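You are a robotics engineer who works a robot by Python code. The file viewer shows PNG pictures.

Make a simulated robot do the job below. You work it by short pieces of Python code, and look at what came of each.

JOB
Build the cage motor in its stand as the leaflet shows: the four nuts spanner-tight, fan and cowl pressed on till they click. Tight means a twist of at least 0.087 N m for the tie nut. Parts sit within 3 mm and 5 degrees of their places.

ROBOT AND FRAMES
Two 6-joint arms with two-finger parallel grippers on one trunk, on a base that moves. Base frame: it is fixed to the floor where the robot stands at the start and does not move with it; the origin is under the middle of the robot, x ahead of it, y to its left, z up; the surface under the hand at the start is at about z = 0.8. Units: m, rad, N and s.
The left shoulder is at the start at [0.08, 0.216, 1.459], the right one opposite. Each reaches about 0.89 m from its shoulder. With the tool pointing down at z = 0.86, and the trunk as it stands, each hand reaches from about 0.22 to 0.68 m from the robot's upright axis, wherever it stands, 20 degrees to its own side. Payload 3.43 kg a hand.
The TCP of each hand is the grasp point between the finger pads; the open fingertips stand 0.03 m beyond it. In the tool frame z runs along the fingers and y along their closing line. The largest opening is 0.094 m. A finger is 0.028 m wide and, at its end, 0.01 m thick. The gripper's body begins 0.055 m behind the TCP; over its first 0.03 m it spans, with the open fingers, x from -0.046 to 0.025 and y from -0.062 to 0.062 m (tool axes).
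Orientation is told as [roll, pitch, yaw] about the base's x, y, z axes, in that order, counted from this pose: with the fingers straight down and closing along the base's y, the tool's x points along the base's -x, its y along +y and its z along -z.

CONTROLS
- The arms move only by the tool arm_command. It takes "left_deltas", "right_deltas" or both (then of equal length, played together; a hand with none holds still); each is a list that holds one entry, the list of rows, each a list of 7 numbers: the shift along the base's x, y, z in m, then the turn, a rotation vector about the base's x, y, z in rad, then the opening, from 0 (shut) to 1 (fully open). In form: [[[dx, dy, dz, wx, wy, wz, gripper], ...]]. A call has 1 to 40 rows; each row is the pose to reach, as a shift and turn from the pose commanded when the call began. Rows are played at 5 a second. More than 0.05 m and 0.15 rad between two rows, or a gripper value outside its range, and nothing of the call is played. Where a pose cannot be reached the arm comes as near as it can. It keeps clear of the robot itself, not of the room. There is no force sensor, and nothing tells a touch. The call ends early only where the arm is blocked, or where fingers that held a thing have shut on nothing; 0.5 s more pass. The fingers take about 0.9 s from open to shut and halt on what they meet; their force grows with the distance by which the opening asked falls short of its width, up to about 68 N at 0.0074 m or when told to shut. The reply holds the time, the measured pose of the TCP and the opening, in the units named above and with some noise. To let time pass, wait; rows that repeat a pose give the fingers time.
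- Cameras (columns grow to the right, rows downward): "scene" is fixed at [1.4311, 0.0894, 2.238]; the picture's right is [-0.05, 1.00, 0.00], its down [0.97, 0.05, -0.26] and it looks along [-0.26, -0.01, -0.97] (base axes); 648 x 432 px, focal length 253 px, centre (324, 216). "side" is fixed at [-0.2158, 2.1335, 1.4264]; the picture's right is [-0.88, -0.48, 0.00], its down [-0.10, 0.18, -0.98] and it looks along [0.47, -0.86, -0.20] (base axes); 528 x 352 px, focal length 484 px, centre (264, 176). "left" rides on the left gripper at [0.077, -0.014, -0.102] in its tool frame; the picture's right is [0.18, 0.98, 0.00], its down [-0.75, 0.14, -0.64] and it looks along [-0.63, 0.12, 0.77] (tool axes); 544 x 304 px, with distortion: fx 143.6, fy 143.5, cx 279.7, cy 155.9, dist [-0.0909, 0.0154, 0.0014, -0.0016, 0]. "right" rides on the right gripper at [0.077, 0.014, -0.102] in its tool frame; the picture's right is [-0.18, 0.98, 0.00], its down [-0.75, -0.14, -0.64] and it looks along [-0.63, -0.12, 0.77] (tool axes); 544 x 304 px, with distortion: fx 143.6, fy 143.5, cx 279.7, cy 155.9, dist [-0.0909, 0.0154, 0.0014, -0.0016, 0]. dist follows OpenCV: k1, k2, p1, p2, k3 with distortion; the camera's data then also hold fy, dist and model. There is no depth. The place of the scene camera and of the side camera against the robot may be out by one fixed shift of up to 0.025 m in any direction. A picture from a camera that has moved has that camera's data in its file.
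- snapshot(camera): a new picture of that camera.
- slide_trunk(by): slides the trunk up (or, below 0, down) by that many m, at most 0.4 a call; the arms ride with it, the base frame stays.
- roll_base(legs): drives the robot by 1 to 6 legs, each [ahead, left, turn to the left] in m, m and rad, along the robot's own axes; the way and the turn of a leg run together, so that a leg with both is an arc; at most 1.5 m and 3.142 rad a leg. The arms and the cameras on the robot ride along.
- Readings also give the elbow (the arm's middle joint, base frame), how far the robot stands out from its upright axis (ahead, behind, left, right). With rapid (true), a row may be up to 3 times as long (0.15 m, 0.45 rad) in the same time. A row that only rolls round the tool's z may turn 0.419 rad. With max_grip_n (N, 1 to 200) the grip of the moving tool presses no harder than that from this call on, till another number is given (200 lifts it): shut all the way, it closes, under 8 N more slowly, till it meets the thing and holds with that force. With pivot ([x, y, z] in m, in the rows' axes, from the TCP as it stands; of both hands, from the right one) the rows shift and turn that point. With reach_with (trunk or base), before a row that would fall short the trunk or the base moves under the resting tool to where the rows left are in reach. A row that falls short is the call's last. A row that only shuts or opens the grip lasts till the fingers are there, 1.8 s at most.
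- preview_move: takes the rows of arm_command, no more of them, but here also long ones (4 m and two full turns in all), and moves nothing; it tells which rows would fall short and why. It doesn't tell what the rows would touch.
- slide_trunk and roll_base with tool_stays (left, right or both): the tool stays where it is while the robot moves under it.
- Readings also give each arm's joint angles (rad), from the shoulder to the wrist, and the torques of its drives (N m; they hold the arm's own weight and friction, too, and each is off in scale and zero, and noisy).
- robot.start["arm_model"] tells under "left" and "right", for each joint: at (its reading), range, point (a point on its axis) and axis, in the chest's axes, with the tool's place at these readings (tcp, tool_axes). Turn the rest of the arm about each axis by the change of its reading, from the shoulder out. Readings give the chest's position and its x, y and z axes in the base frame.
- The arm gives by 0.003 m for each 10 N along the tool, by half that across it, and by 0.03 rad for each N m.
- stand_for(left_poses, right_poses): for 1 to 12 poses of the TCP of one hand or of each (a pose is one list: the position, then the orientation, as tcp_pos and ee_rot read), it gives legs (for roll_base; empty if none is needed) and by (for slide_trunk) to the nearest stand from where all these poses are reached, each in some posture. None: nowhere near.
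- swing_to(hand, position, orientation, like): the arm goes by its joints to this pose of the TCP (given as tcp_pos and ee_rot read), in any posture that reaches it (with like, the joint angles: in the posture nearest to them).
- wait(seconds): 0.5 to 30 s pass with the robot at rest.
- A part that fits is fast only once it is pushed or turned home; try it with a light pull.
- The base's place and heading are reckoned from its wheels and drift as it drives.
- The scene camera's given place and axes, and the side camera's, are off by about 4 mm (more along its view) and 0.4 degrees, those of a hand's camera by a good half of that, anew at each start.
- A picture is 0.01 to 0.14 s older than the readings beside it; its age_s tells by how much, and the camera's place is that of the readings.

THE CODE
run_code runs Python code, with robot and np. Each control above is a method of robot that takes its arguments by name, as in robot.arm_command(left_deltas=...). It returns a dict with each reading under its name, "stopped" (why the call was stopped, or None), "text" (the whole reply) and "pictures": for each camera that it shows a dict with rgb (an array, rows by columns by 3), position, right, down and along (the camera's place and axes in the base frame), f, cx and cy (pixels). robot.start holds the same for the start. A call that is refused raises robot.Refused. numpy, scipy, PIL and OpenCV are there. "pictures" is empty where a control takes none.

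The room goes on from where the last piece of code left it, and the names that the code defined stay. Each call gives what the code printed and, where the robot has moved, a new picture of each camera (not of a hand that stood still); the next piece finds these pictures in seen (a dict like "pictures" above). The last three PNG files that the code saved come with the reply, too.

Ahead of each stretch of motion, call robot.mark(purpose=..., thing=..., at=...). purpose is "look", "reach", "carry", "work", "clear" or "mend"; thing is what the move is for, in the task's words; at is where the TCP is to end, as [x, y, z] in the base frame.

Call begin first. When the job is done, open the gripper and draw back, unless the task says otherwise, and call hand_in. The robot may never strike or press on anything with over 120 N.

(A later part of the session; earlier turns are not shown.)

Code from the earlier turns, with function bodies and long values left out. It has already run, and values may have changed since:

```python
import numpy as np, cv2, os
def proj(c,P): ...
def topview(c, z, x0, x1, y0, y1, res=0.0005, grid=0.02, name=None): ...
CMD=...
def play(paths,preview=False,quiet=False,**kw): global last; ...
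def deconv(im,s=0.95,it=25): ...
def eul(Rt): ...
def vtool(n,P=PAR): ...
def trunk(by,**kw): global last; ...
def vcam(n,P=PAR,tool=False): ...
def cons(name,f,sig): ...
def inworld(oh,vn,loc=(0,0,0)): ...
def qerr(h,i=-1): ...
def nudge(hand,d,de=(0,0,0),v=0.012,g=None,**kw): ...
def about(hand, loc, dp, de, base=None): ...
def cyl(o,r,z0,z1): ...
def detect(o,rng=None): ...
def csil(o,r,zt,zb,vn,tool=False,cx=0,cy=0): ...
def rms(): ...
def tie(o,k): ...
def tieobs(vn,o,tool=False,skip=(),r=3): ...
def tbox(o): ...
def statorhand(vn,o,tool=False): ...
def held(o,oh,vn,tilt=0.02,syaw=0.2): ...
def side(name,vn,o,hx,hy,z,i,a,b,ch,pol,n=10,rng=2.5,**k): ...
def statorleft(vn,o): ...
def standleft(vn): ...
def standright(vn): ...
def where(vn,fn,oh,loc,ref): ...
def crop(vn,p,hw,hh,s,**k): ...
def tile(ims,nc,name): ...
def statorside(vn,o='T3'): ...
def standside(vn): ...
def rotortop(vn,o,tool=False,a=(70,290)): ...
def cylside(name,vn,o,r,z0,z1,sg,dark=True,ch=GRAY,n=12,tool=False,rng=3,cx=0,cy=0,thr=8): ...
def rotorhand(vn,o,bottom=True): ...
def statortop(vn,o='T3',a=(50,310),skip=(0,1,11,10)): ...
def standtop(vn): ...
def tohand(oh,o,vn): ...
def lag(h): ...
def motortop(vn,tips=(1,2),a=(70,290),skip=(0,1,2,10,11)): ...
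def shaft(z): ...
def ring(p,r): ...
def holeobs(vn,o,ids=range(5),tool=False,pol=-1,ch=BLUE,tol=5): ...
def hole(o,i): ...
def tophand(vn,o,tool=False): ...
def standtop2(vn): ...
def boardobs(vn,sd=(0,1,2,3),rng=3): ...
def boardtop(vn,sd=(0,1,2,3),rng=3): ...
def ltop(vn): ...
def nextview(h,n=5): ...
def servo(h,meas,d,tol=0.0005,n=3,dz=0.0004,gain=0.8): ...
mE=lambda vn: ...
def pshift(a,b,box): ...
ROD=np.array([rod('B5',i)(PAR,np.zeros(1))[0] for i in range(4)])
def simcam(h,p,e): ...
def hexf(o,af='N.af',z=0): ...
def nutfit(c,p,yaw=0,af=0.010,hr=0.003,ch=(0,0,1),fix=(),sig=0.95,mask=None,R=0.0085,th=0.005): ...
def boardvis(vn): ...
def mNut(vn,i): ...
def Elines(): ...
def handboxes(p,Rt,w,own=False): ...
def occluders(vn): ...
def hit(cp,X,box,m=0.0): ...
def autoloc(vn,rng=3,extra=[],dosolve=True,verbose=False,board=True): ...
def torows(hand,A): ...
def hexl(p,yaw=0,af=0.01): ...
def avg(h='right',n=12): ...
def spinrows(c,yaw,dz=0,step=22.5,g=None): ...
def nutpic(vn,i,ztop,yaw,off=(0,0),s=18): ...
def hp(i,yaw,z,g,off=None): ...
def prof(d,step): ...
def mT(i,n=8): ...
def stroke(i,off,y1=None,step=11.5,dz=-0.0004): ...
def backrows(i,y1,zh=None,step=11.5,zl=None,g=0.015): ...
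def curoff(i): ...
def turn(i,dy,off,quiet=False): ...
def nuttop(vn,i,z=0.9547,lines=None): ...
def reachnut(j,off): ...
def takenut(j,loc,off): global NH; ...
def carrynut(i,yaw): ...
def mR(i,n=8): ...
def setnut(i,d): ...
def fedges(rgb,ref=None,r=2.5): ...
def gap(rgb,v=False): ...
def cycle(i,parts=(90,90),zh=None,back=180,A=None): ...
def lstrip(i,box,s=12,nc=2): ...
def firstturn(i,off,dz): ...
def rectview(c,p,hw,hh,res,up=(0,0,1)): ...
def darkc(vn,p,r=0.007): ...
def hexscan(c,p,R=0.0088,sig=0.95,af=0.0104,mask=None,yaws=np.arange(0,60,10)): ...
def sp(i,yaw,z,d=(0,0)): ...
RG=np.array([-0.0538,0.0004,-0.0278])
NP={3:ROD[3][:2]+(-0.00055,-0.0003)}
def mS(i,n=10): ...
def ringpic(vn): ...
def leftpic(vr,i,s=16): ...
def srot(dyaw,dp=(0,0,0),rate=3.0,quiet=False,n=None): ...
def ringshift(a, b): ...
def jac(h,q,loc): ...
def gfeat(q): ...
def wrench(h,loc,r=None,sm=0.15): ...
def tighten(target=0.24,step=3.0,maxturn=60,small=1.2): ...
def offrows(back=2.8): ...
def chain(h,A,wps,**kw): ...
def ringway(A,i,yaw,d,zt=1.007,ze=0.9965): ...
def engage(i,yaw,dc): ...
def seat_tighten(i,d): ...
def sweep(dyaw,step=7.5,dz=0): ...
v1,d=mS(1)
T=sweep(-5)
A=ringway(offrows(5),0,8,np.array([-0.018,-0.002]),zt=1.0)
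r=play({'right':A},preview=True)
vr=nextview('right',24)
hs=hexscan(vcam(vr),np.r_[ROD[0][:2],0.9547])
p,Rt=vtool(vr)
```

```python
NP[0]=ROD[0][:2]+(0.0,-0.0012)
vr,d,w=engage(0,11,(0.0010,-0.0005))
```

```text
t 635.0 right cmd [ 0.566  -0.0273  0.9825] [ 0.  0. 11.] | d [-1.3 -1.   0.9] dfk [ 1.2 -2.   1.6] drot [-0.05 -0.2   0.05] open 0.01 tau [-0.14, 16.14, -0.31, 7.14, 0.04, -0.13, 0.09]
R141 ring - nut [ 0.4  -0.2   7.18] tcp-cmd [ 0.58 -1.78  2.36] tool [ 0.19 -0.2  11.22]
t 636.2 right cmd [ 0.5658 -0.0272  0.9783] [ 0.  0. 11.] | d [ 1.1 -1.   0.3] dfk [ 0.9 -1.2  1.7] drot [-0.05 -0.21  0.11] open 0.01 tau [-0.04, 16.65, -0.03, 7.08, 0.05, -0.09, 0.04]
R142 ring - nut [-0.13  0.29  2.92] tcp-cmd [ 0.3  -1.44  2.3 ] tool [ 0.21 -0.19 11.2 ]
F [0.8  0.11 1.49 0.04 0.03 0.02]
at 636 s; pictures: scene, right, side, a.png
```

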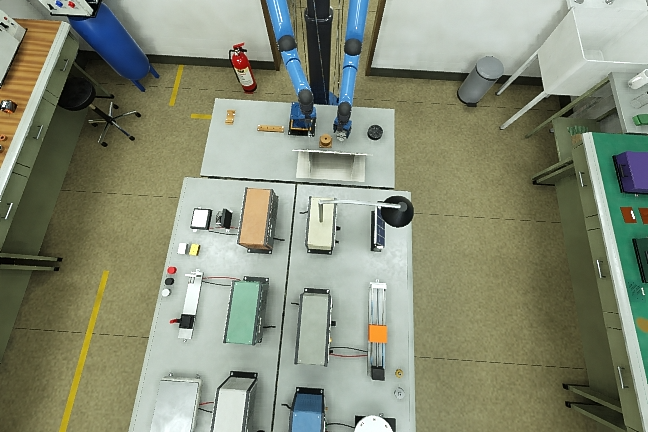

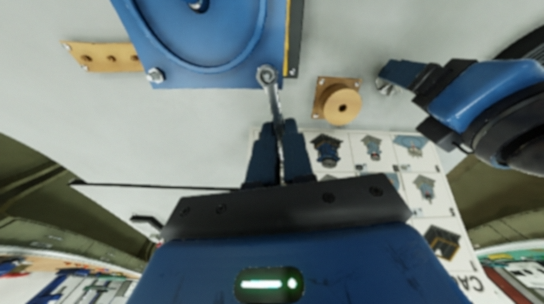

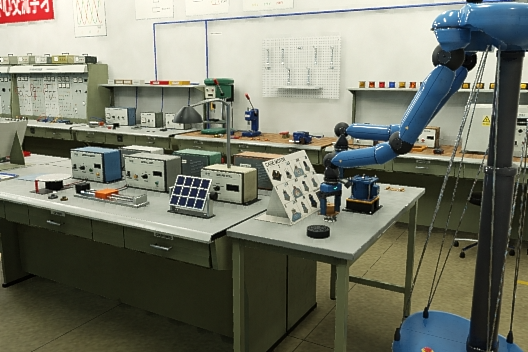

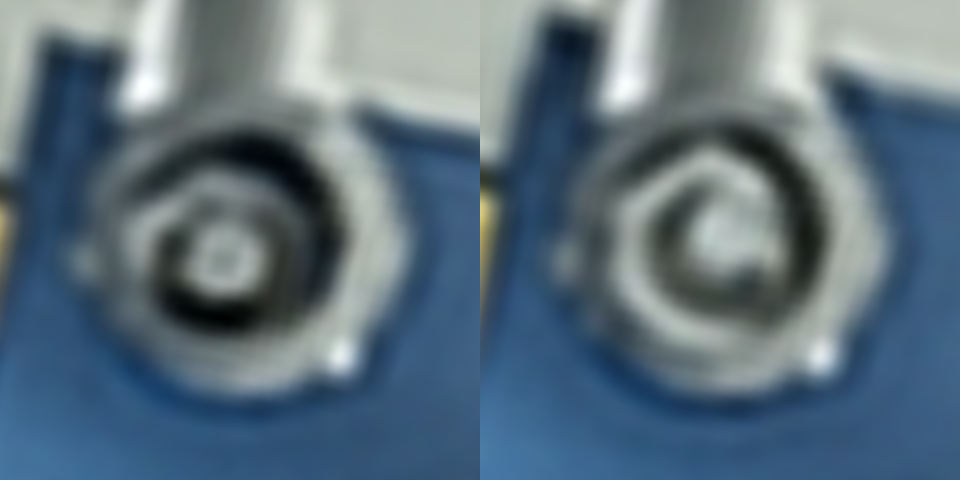

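```python
def pullup(target=0.33,lim=70):
    y0=CMD['right']['e'][2]; T=-wrench('right',RG)[5]
    while T<target and y0-CMD['right']['e'][2]<lim:
        T=sweep(-(10 if T<0.16 else 6 if T<0.26 else 4))
    return T
robot.mark(purpose='work',thing='nut',at=[float(x) for x in sp(0,-15,0.978)])
nudge('right',[0,0,0.0008-d[2]],v=0.012); v1,d=mS(0)
assert d[2]<0.002
T=sweep(51); v1,d=mS(0)
T=sweep(-60); T=pullup()
vr,d=mS(0); tile([ringpic(v1),ringpic(vr)],2,'a.png')
```

```text
t 636.9 right cmd [ 0.5658 -0.0272  0.9762] [ 0.  0. 11.] | d [ 0.1 -0.6  2.2] dfk [ 0.8 -1.3  3. ] drot [-0.05 -0.21  0.11] open 0.01 tau [-0.01, 16.62, -0.13, 6.87, 0.03, 0.03, 0.08]
R143 ring - nut [-0.11  0.35  2.08] tcp-cmd [ 0.34 -1.38  3.54] tool [ 0.21 -0.15 11.2 ]
Traceback (most recent call last):
  File "code152", line 8, in <module>
    assert d[2]<0.002
           ^^^^^^^^^^
AssertionError
at 637 s; pictures: scene, side
```

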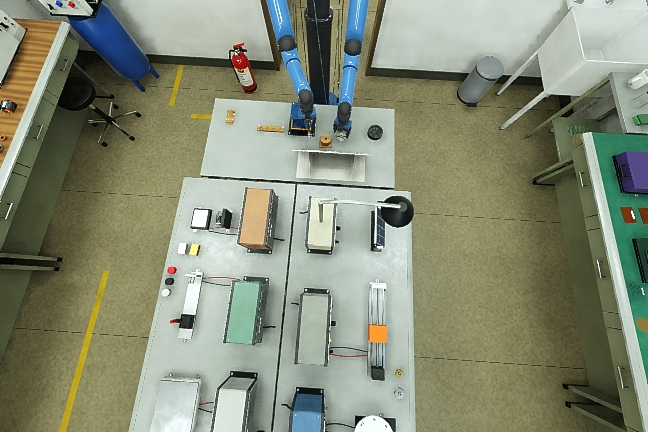

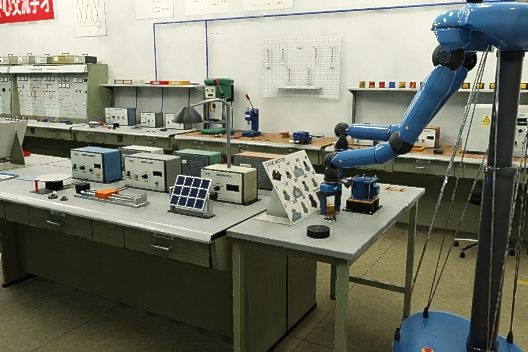

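```python
T=sweep(51,dz=-0.0007); v1,d=mS(0)
T=sweep(-60); T=pullup()
vr,d=mS(0); tile([ringpic(v1),ringpic(vr)],2,'a.png')
```

```text
yaw 62.0 twist -0.093 F [-0.7  2.5 -0.7] tau7 0.08 open 0.01
R144 ring - nut [-0.23  0.1   0.83] tcp-cmd [ 0.15 -1.57  2.78] tool [-0.18  0.08 62.12]
yaw 2.0 twist 0.024 F [-2.3 -0.8 -0.3] tau7 0.05 open 0.01
yaw -8.0 twist -0.014 F [-1.5 -0.7 -0.3] tau7 0.0 open 0.01
yaw -18.0 twist 0.034 F [-0.5  0.2 -3.6] tau7 0.09 open 0.01
yaw -28.0 twist 0.080 F [-4.1  1.1 -0.2] tau7 0.09 open 0.01
yaw -38.0 twist 0.253 F [-1.7  1.1 -2.8] tau7 0.3 open 0.01
yaw -44.0 twist 0.270 F [-1.8  1.5 -4.1] tau7 0.32 open 0.01
yaw -48.0 twist 0.334 F [-1.9  1.1 -1.2] tau7 0.36 open 0.01
R145 ring - nut [-0.42  0.92  1.94] tcp-cmd [ 0.38 -0.41  4.28] tool [  0.13  -0.34 -47.39]
at 646 s; pictures: scene, right, side, a.png
```

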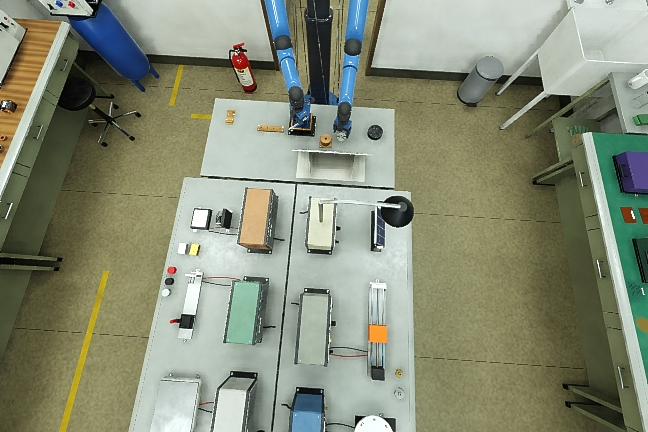

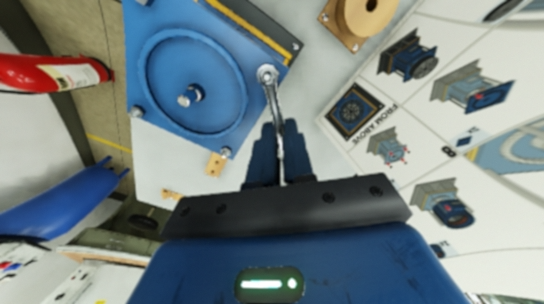

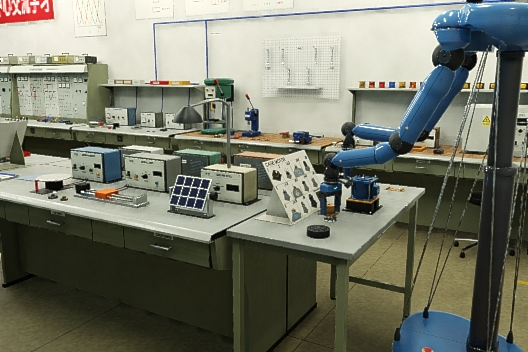

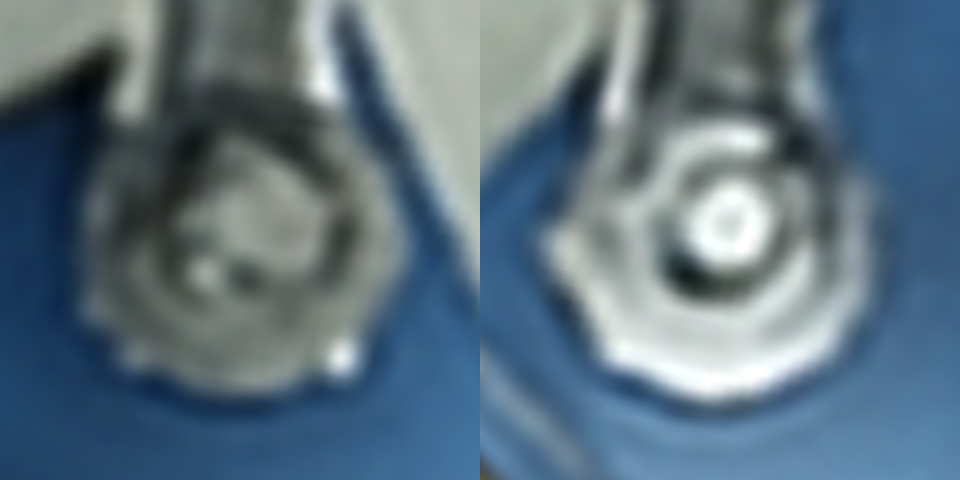

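```python
vr=nextview('right',40); autoloc(vr)
def big(vn,i,g=1.0):
    c=vcam(vn); c['rgb']=deconv(c['rgb'],it=35); p=np.r_[NP[i],0]; o=topview(c,0.9547,p[0]-.009,p[0]+.009,p[1]-.009,p[1]+.009,res=0.00006,grid=0)[:300,:300].astype(float)
    lo,hi=np.percentile(o[60:240,60:240],[1,99.5]); o=(255*np.clip((o-lo)/(hi-lo+1e-6),0,1)**g).astype(np.uint8).copy(); cv2.putText(o,'%s %.0f'%(vn,eul(vtool(vn)[1])[2]),(2,14),0,.5,(255,0,0),1); return o
tile([big(v,0) for v in ['R142','R143','R144',vr]]+[big(v,1) for v in ['R130','R133','R134','R135','R136','R137','R138','R139']]+[big(v,3) for v in ['R123','R127','R129','R142']],4,'a.png')
for v in ['R140','R142','R144',vr]:
    for i in (1,3): print(v,i,proj(vcam(v),ROD[i][None])[0].round(),np.round(hexscan(vcam(v),np.r_[ROD[i][:2],0.9547],yaws=(0,20,40)) or 0,1))
```

```text
R140 1 [265. -56.] 0
R140 3 [181. 100.] [-0.8 -1.4 46.8  9.8 13.6]
R142 1 [ 253. -366.] 0
R142 3 [151.  78.] [-0.6 -1.4 43.7 14.4 15.3]
R144 1 [396. -28.] 0
R144 3 [ 123. -114.] 0
R146 1 [128. -13.] 0
R146 3 [225. 156.] [-1.  -1.3 48.6  7.   8.2]
at 646 s; pictures: a.png
```

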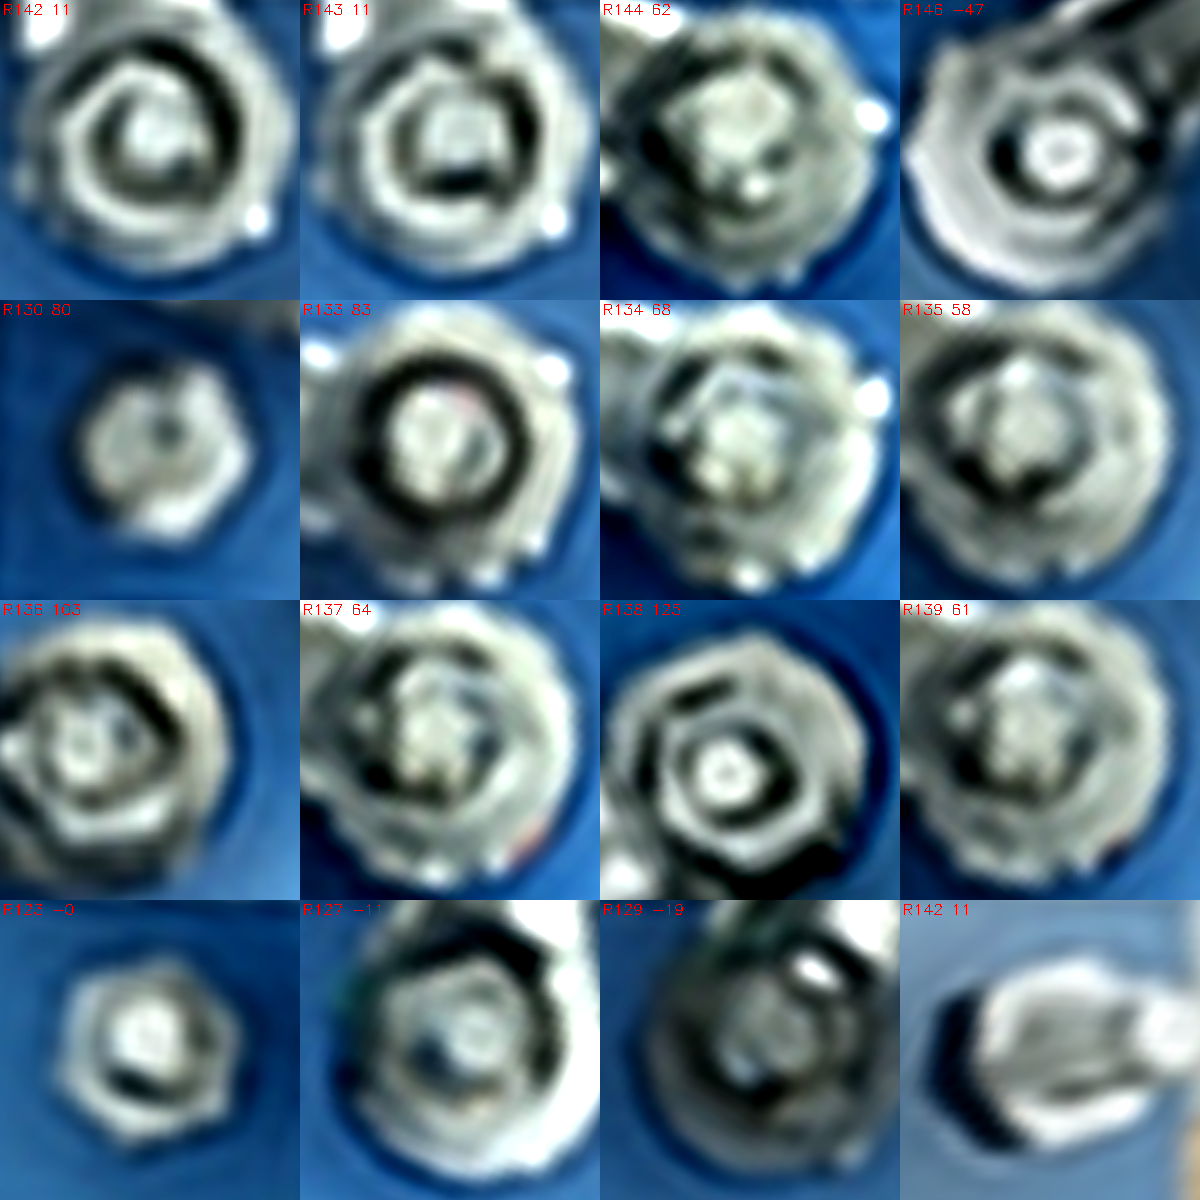

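```python
A=ringway(offrows(5),3,-43,np.array([0.002,0.019]),zt=0.998)
r=play({'right':A},preview=True); assert 'every row' in r['text']
robot.mark(purpose='carry',thing='spanner',at=[float(x) for x in sp(3,-43,0.978)])
play({'right':A})
vr=nextview('right',24); autoloc(vr)
for i in (0,2,3): print(vr,i,proj(vcam(vr),ROD[i][None])[0].round(),np.round(hexscan(vcam(vr),np.r_[ROD[i][:2],0.9547],yaws=(0,20,40)) or 0,1))
p,Rt=vtool(vr); print((p-CMD['right']['p'])*1000)
NP[2]=ROD[2][:2]+(-0.0007,-0.0003)
tile([big(vr,0),big(vr,3),big(vr,2),big('R138',2)],4,'a.png'); tile([ringpic(vr)],1,'b.png')
```

```text
11 every row is in reach
t 649.0 right cmd [ 0.5518 -0.1435  0.9965] [  0.   0. -43.] | d [ 0.  -1.8  1.1] dfk [-0.5 -2.2  1.7] drot [-0.11 -0.08 -0.05] open 0.01 tau [-0.17, 13.42, -0.37, 7.49, -0.02, -0.27, 0.05]
R147 0 [333. -24.] 0
R147 2 [151.  15.] 0
R147 3 [257.  89.] [ 0.5 -1.6 21.4 12.2 14.1]
[-0.132  -1.8299  1.7931]
at 649 s; pictures: scene, right, side, a.png, b.png
```

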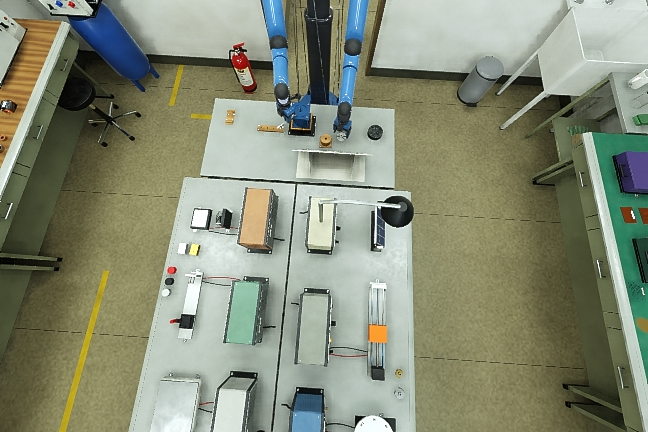

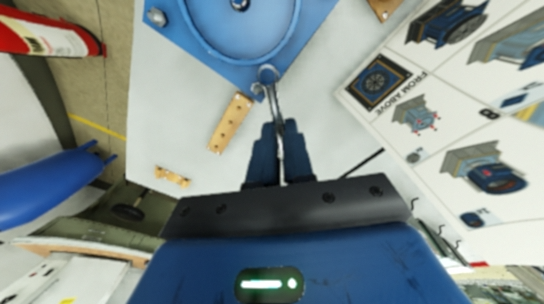

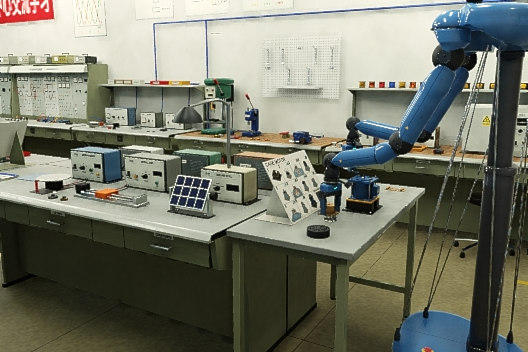

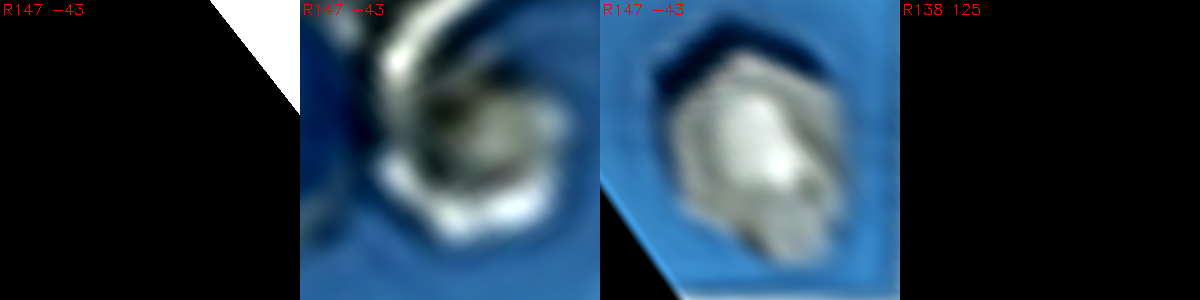

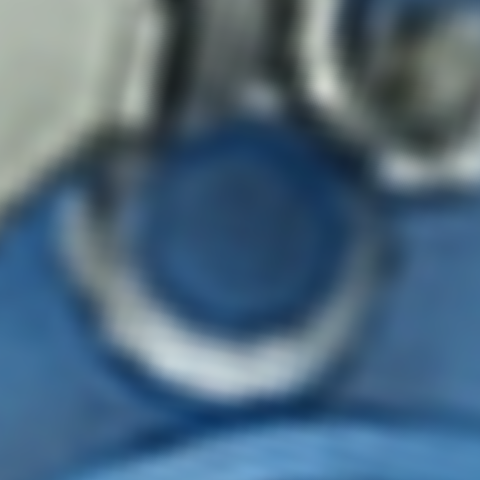

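```python
NP[3]=ROD[3][:2]+(-0.0007,-0.0009)
vr,d,w=engage(3,-44,(0.0008,0.0006))
```

```text
t 650.6 right cmd [ 0.5499 -0.1626  0.9825] [  0.   0. -44.] | d [-1.1  0.5  0.7] dfk [ 0.  -1.4  2.4] drot [-0.11 -0.07  0.09] open 0.01 tau [-0.21, 13.87, -0.24, 7.36, 0.03, -0.14, 0.09]
R148 ring - nut [-0.85  0.11  7.04] tcp-cmd [-0.91 -1.02  2.08] tool [ -0.1   -0.04 -43.74]
t 651.6 right cmd [ 0.5504 -0.1627  0.9783] [  0.   0. -44.] | d [-1.   0.5  4.9] dfk [-1.6 -1.   4.2] drot [0.13 0.26 0.25] open 0.01 tau [0.02, 12.37, -0.06, 6.02, 0.02, 0.34, 0.08]
R149 ring - nut [-0.35  0.22  5.67] tcp-cmd [-0.71 -0.91  4.52] tool [ -0.04   0.37 -43.6 ]
F [ 1.45  0.02 -3.62  0.15  0.01  0.03]
at 652 s; pictures: scene, right, side, a.png
```

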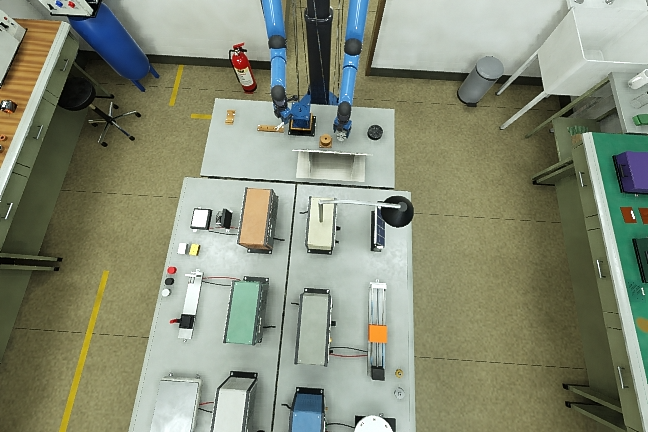

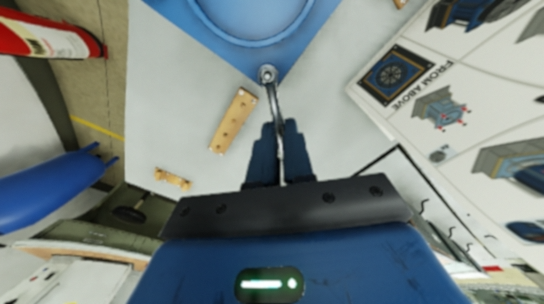

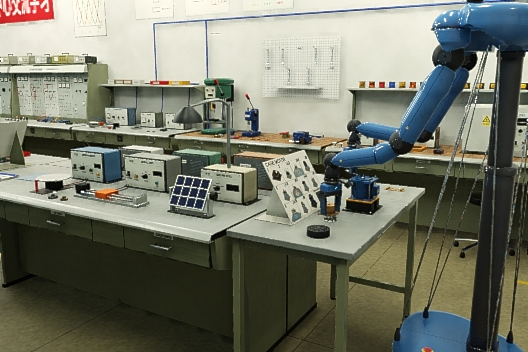

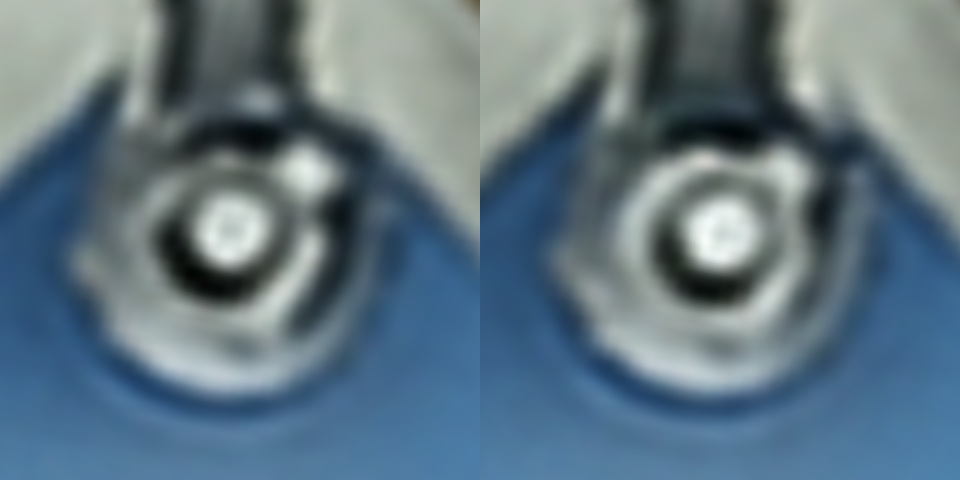

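```python
T=sweep(31,dz=0.0006); vr,d=mS(3,24)
for i in (0,): print(vr,i,proj(vcam(vr),ROD[i][None])[0].round(),np.round(hexscan(vcam(vr),np.r_[ROD[i][:2],0.9547],yaws=(0,20,40)) or 0,1))
tile([big(vr,3),big(vr,0),big('R127',0)],3,'a.png')
```

```text
yaw -13.0 twist 0.029 F [-0.1  1.3  0.7] tau7 0.16 open 0.01
R150 ring - nut [-0.   -0.13  3.87] tcp-cmd [-0.69 -1.45  2.33] tool [  0.07   0.15 -12.98]
R150 0 [395.  23.] [-0.1 -1.4 19.4 20.7 24.9]
at 653 s; pictures: scene, right, side, a.png
```

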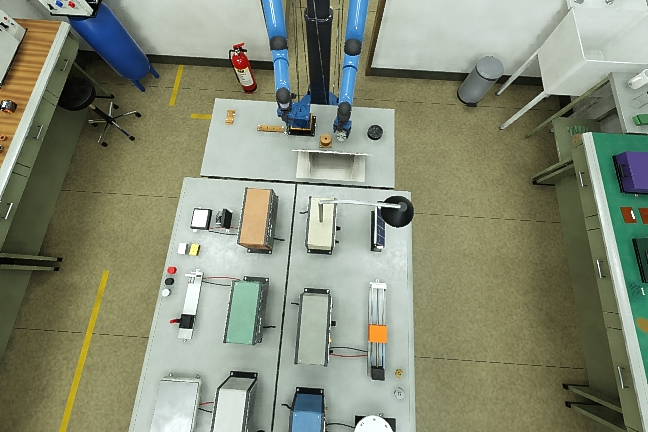

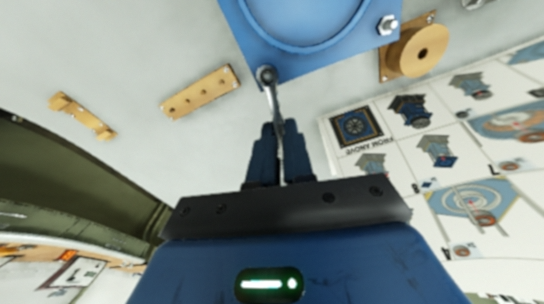

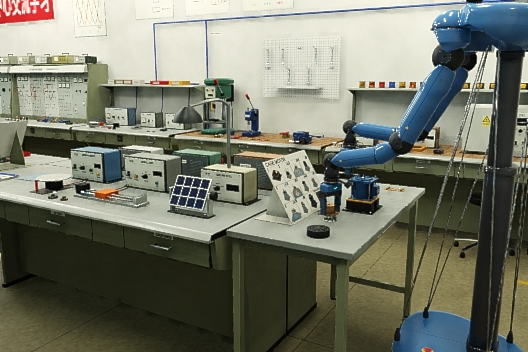

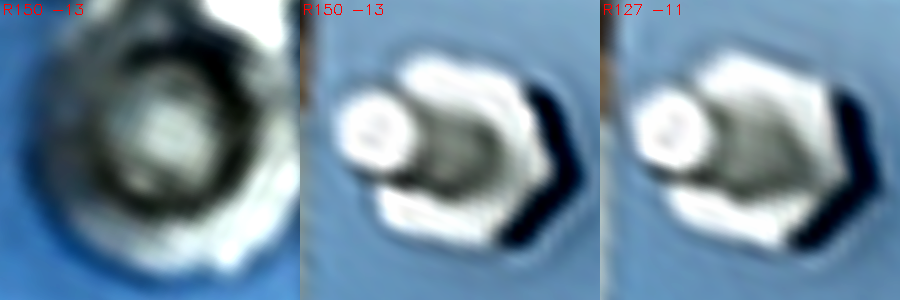

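```python
robot.mark(purpose='work',thing='nut',at=[float(x) for x in sp(3,-30,0.978)])
nudge('right',[0,0,-0.0033],v=0.012); v1,d=mS(3); print(wrench('right',RG).round(2))
assert d[2]<0.0024
T=sweep(14); T=sweep(36); v1,d=mS(3)
T=sweep(-47); T=pullup(0.36,90)
vr,d=mS(3); tile([ringpic(v1),ringpic(vr)],2,'a.png')
```

```text
t 654.0 right cmd [ 0.5641 -0.1375  0.9756] [  0.   0. -13.] | d [ 0.5 -1.3  1.1] dfk [-0.9 -0.5  1.7] drot [ 0.08  0.18 -0.05] open 0.01 tau [-0.32, 14.67, -0.09, 6.86, 0.26, -0.13, 0.09]
R151 ring - nut [ 0.06 -0.08  0.7 ] tcp-cmd [-0.58 -1.4   2.37] tool [  0.02   0.25 -13.01]
[0.31 0.56 1.03 0.08 0.03 0.01]
yaw 1.0 twist -0.520 F [ 2.   1.9 -0.1] tau7 -0.35 open 0.01
yaw 37.0 twist -0.276 F [ 3.1 -0.2  1. ] tau7 -0.31 open 0.01
R152 ring - nut [ 0.5   0.17 -0.25] tcp-cmd [ 0.06 -1.59  1.72] tool [-0.06 -0.07 36.36]
yaw -10.0 twist 0.622 F [ 1.4 -1.3 -1.1] tau7 0.63 open 0.01
R153 ring - nut [0.16 0.05 1.03] tcp-cmd [-0.44 -0.59  2.85] tool [ 0.21  0.09 -9.18]
at 658 s; pictures: scene, right, side, a.png
```

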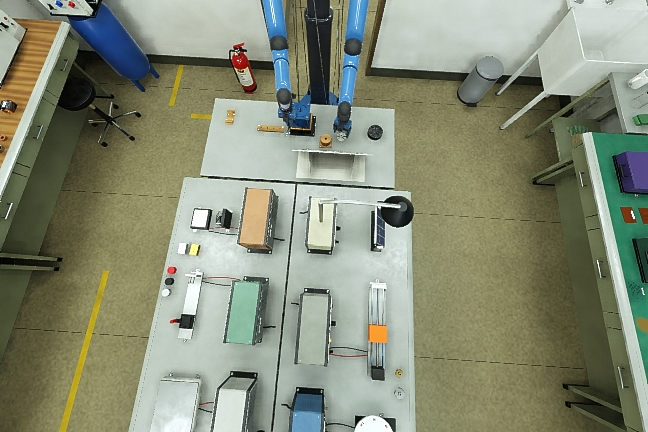

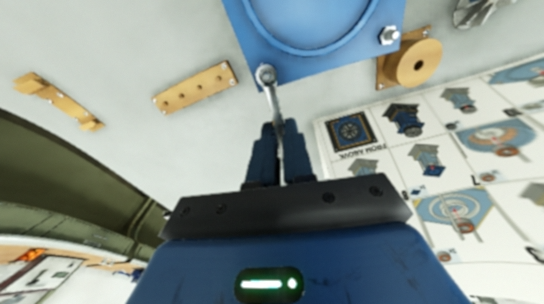

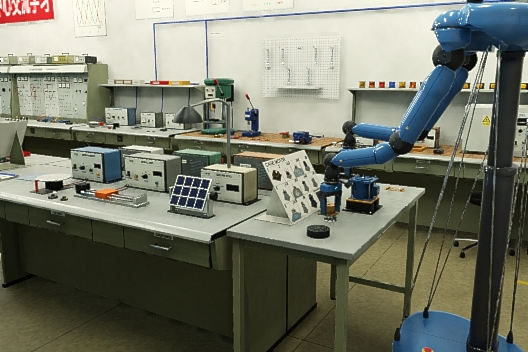

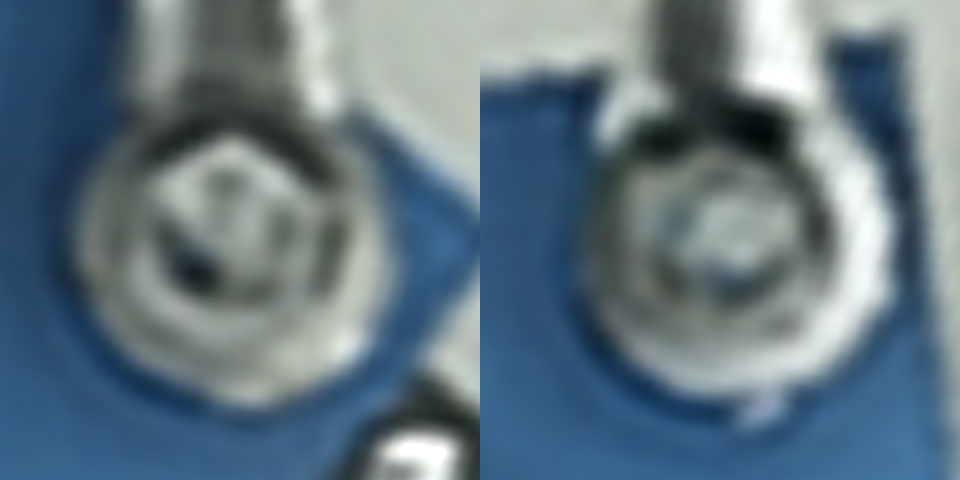

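```python
A=offrows(6)[:-1]; c=dict(p=A[-1,:3],e=A[-1,3:6]); dy=-63-c['e'][2]
B=np.array([np.r_[np.concatenate(about('right',RG,np.array([0,0,-0.0015*t]),np.array([0,0,dy*t]),c)),0] for t in prof(dy,7.5)])
play({'right':np.vstack([A,B])})
v1,d=mS(3)
nudge('right',[-0.6*d[0],-0.6*d[1],0.0028-d[2]],v=0.012)
vr,d=mS(3); w=wrench('right',RG); print('F',w.round(2)); tile([ringpic(v1),ringpic(vr)],2,'a.png')
```

```text
t 661.5 right cmd [ 0.5362 -0.1732  0.9831] [  0.   0. -63.] | d [-1.6 -1.   2.4] dfk [-0.1 -0.6  2.2] drot [-0.11 -0.01  0.01] open 0.01 tau [0.16, 13.34, -0.36, 7.25, 0.09, -0.1, 0.01]
R154 ring - nut [-0.23 -0.17  8.38] tcp-cmd [-0.9  -1.39  2.82] tool [ -0.12  -0.04 -62.95]
t 662.8 right cmd [ 0.5363 -0.1731  0.9775] [  0.   0. -63.] | d [-0.4 -1.9  4.7] dfk [ 1.1 -1.5  3.6] drot [0.39 0.13 0.04] open 0.01 tau [-0.58, 10.28, -0.19, 4.94, 0.07, -0.11, 0.05]
R155 ring - nut [ 1.49 -0.33  5.08] tcp-cmd [ 0.76 -1.86  4.66] tool [  0.02   0.43 -62.9 ]
F [-0.43  0.82 -5.37  0.09  0.01  0.01]
at 663 s; pictures: scene, right, side, a.png
```

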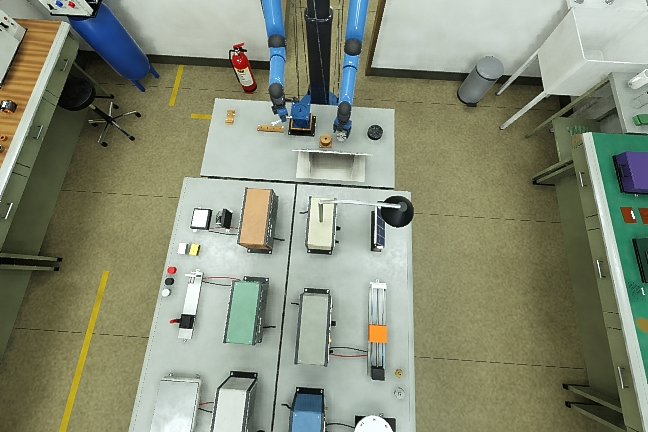

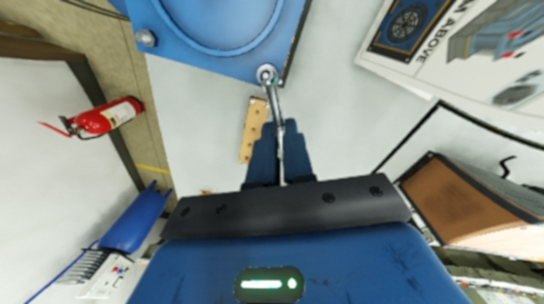

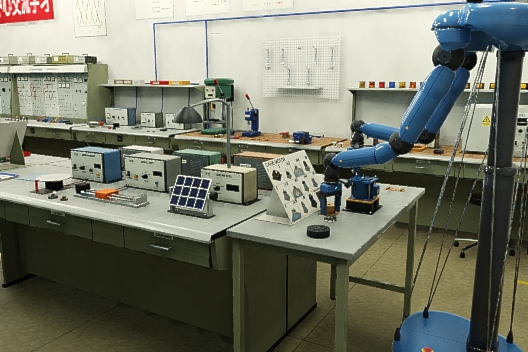

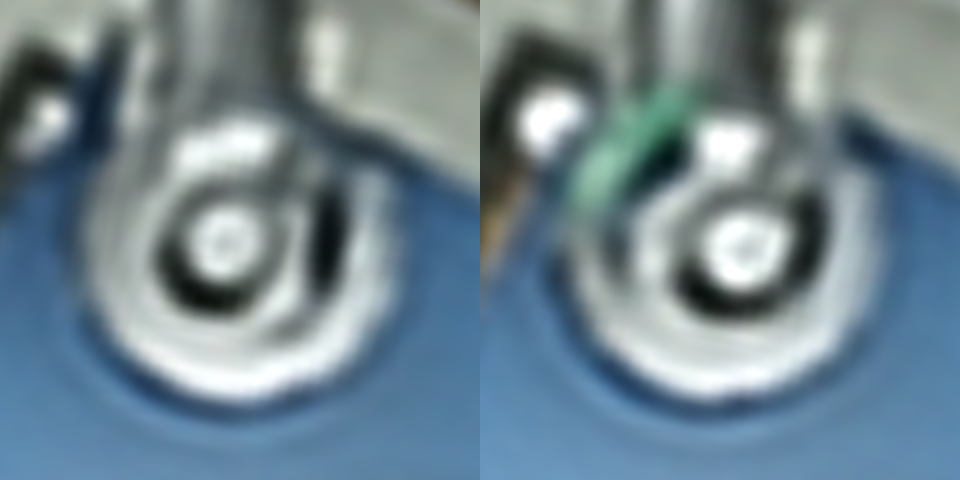

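```python
def dropin(i,d,n=3):
    for k in range(n):
        if d[2]<0.0043 and wrench('right',RG)[2]>-2.5: break
        srot(0,(-0.6*d[0],-0.6*d[1],0.001 if wrench('right',RG)[2]<-3 else -0.0005)); vr,d=mS(i); print(wrench('right',RG).round(2))
    if d[2]<0.0043 and wrench('right',RG)[2]>-2.5:
        nudge('right',[0,0,0.0005-d[2]],v=0.012); vr,d=mS(i); print(wrench('right',RG).round(2))
    return d
d=dropin(3,d)
if d[2]<0.0024:
    T=sweep(100); v1,d=mS(3)
    T=sweep(-50); T=sweep(-25); T=pullup(0.45,40)
    vr,d=mS(3); tile([ringpic(v1),ringpic(vr)],2,'a.png')
```

```text
t 663.4 right cmd [ 0.5354 -0.1729  0.9785] [  0.   0. -63.] | d [ 0.3 -1.8  3.9] dfk [ 1.8 -0.8  2.9] drot [0.1  0.11 0.11] open 0.01 tau [-1.7, 10.91, -0.21, 6.39, 0.41, -0.28, 0.12]
R156 ring - nut [ 1.35 -0.03  5.12] tcp-cmd [ 1.54 -1.6   3.95] tool [ -0.06   0.16 -62.84]
[-1.13  2.69 -2.72 -0.12 -0.02 -0.05]
t 663.9 right cmd [ 0.5346 -0.1729  0.978 ] [  0.   0. -63.] | d [ 0.3 -1.6  2.5] dfk [ 1.5 -0.7  3.1] drot [0.   0.05 0.14] open 0.01 tau [-1.62, 11.01, -0.06, 6.41, 0.35, -0.28, 0.02]
R157 ring - nut [ 0.61 -0.15  4.54] tcp-cmd [ 1.56 -1.7   3.99] tool [ -0.05   0.04 -62.87]
[-1.06  2.3  -2.5  -0.12 -0.02  0.05]
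t 664.4 right cmd [ 0.5343 -0.1728  0.9775] [  0.   0. -63.] | d [ 0.2 -1.9  2.8] dfk [ 1.5 -0.9  3.4] drot [ 0.02 -0.06  0.14] open 0.01 tau [-1.2, 9.56, -0.06, 5.49, 0.69, -0.53, 0.05]
R158 ring - nut [ 0.08 -0.28  4.26] tcp-cmd [ 1.38 -1.91  4.23] tool [  0.03   0.02 -62.84]
[-2.41  2.35 -3.26  0.2  -0.01 -0.05]
at 664 s; pictures: scene, side
```

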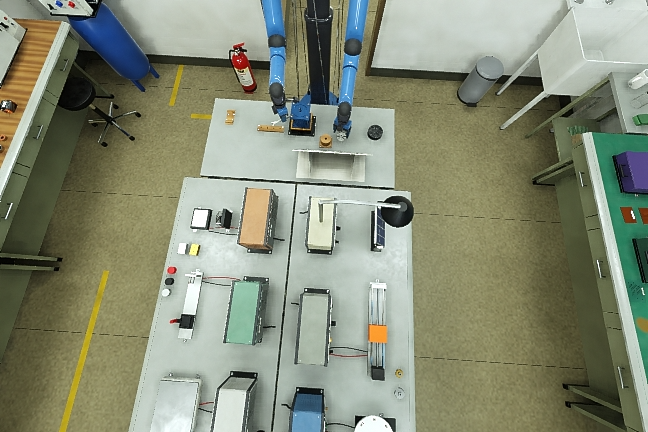

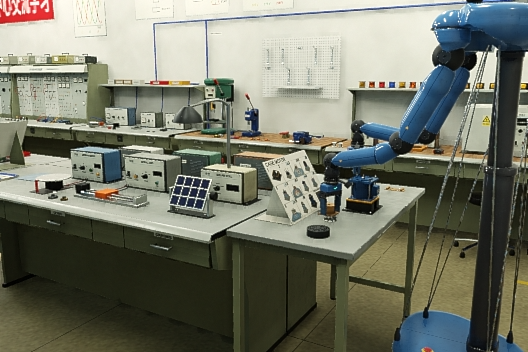

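```python
tile([ringpic(v) for v in ['R155','R156','R157','R158']],2,'a.png')
print(hexscan(vcam('R154'),np.r_[ROD[2][:2],0.9547],yaws=(0,20,40)))
```

```text
(np.float64(-0.8791543789351408), np.float64(-0.5153638891775927), np.float64(5.183225901841638), np.float64(9.127883203762503), np.float64(10.280370382764662))
at 664 s; pictures: a.png
```

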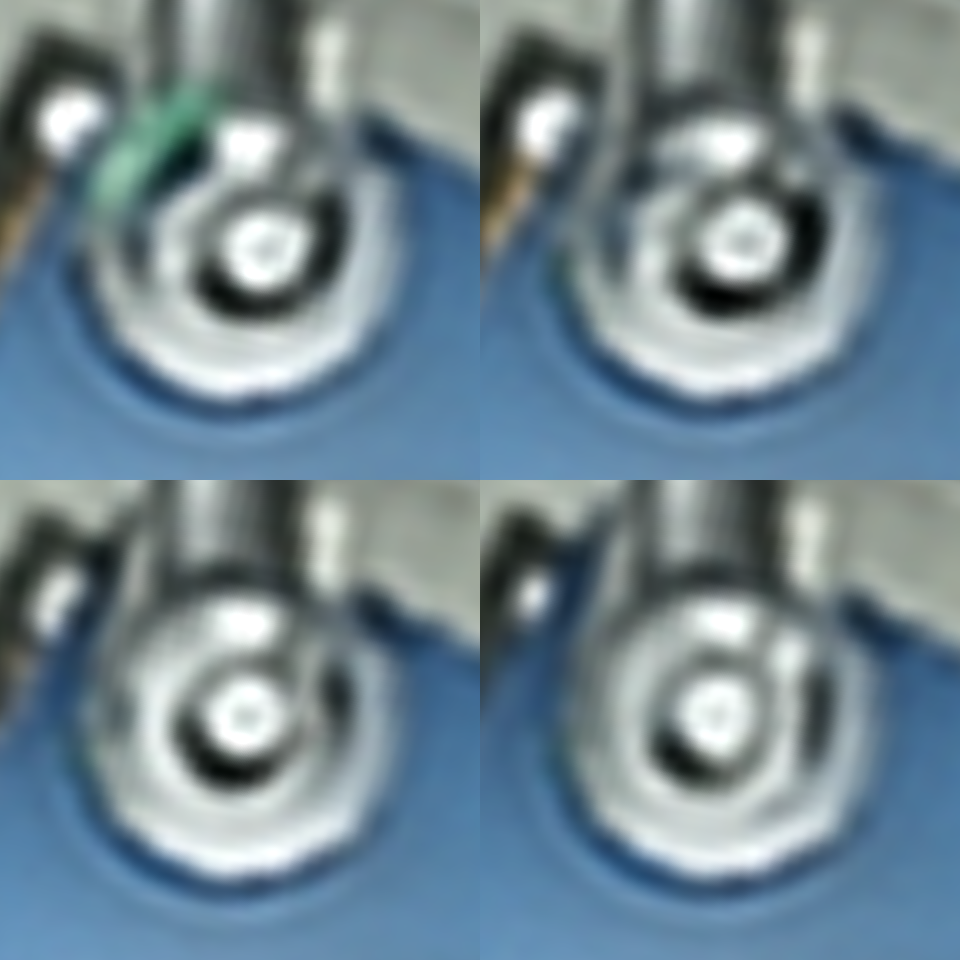

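```python
srot(-4.5,(0.0007,-0.0003,0.0003)); vr,d=mS(3); print(wrench('right',RG).round(2))
d=dropin(3,d,0)
if d[2]<0.0024:
    T=sweep(37-CMD['right']['e'][2]); v1,d=mS(3)
    T=sweep(-50); T=sweep(-25); T=pullup(0.45,40)
    vr,d=mS(3); tile([ringpic(v1),ringpic(vr)],2,'a.png')
```

```text
t 665.3 right cmd [ 0.5311 -0.1749  0.9778] [  0.    0.  -67.5] | d [ 1.3 -1.7  1.1] dfk [ 1.5 -1.5  1.3] drot [-0.13 -0.18 -0.02] open 0.01 tau [-1.51, 11.35, -0.12, 6.96, 0.48, -0.53, 0.04]
R159 ring - nut [ 0.3  -0.59  2.15] tcp-cmd [ 0.77 -1.9   1.99] tool [  0.05  -0.16 -67.44]
[-1.93  2.14 -0.05 -0.09 -0.02 -0.03]
t 666.0 right cmd [ 0.5311 -0.1749  0.9762] [  0.    0.  -67.5] | d [-0.4 -1.3  3.1] dfk [ 1.7 -1.3  2.5] drot [-0.09 -0.14  0.1 ] open 0.01 tau [-1.26, 12.2, -0.12, 6.42, 0.39, -0.07, 0.08]
R160 ring - nut [ 0.26 -0.45  1.7 ] tcp-cmd [ 0.81 -1.78  3.08] tool [  0.04  -0.05 -67.38]
[ 0.08  2.02 -1.53 -0.04  0.01  0.02]
yaw 37.0 twist -0.032 F [-1.6  1.1  0.8] tau7 0.14 open 0.01
R161 ring - nut [ 0.47  0.53 -0.69] tcp-cmd [ 1.   -0.66  0.34] tool [-0.04  0.32 37.12]
yaw -13.0 twist 0.155 F [-2.4  0.2  2.1] tau7 0.2 open 0.01
yaw -38.0 twist 0.348 F [-4.  -1.3  3.3] tau7 0.22 open 0.01
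yaw -42.0 twist 0.434 F [-4.2 -2.3  2.6] tau7 0.25 open 0.01
yaw -46.0 twist 0.391 F [-2.8 -2.   2.4] tau7 0.27 open 0.01
yaw -50.0 twist 0.432 F [-3.2 -2.3  2.3] tau7 0.28 open 0.01
yaw -54.0 twist 0.418 F [-4.8 -0.6  1. ] tau7 0.25 open 0.01
yaw -58.0 twist 0.488 F [-2.6  1.8 -0.7] tau7 0.48 open 0.01
R162 ring - nut [-0.32 -0.46  0.53] tcp-cmd [ 0.37 -1.58  2.07] tool [  0.14  -0.22 -57.58]
at 676 s; pictures: scene, right, side, a.png
```

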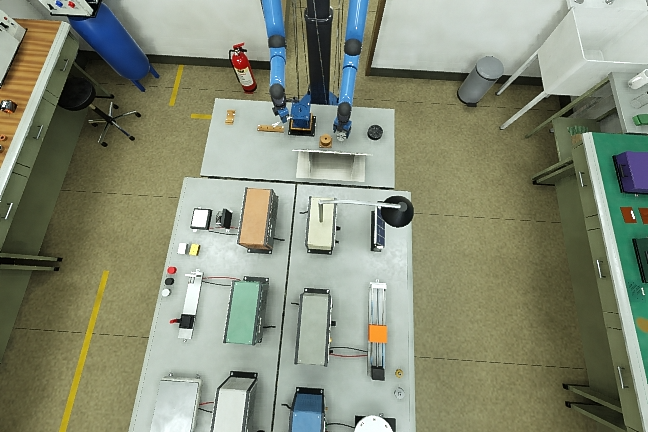

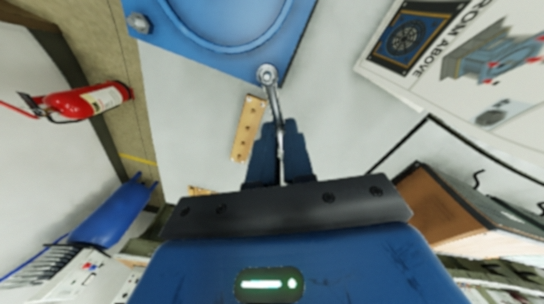

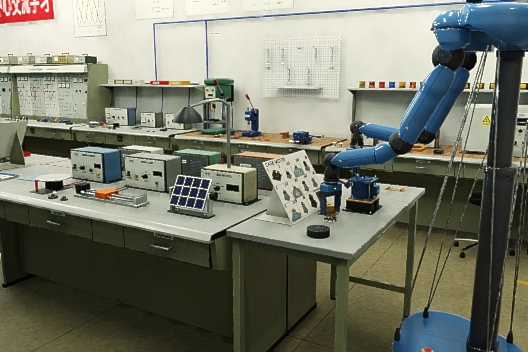

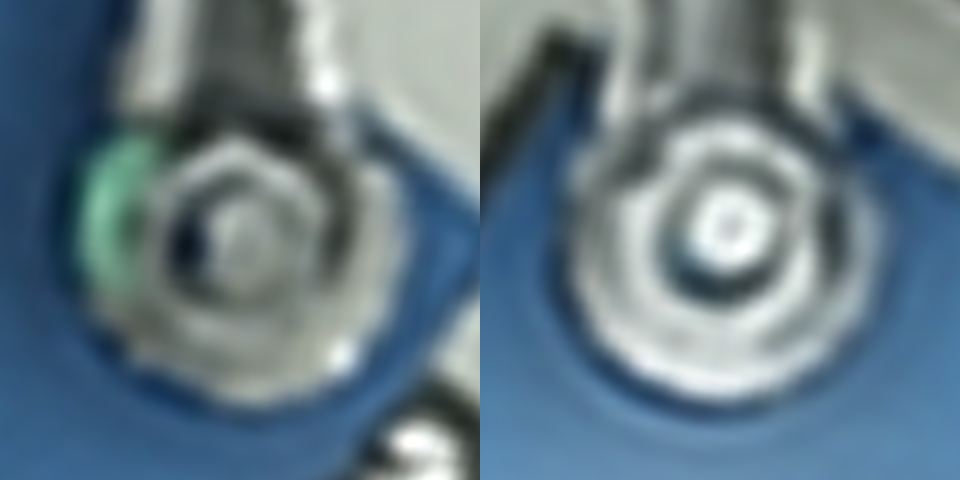

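```python
T=sweep(-7)
A=ringway(offrows(6),2,-111,np.array([0.019,-0.003]),zt=0.998)
r=play({'right':A},preview=True); assert 'every row' in r['text']
robot.mark(purpose='carry',thing='spanner',at=[float(x) for x in sp(2,-111,0.978)])
play({'right':A})
vr=nextview('right',24); autoloc(vr)
for i in (2,3): print(vr,i,proj(vcam(vr),ROD[i][None])[0].round(),np.round(hexscan(vcam(vr),np.r_[ROD[i][:2],0.9547],yaws=(0,20,40)) or 0,1))
p,Rt=vtool(vr); print((p-CMD['right']['p'])*1000,last['right_joint angles'])
tile([nuttop(vr,2),ringpic(vr)],2,'a.png')
```

```text
yaw -65.0 twist 0.585 F [-3.3  2.   0.2] tau7 0.53 open 0.01
15 every row is in reach
t 680.5 right cmd [ 0.4223 -0.1768  0.9965] [   0.    0. -111.] | d [0.5 0.  0.9] dfk [-0.  -0.2  2.7] drot [-0.15 -0.13 -0.09] open 0.01 tau [0.11, 7.32, -0.28, 6.97, 0.07, -0.07, 0.0]
R163 2 [248.  81.] [-0.3  0.1  9.3 27.9 29.3]
R163 3 [350.  15.] 0
[ 0.7449 -0.3669  1.9314] [-0.113, -0.019, 0.0, 1.904, -0.003, -1.883, 2.051]
at 680 s; pictures: scene, right, side, a.png
```

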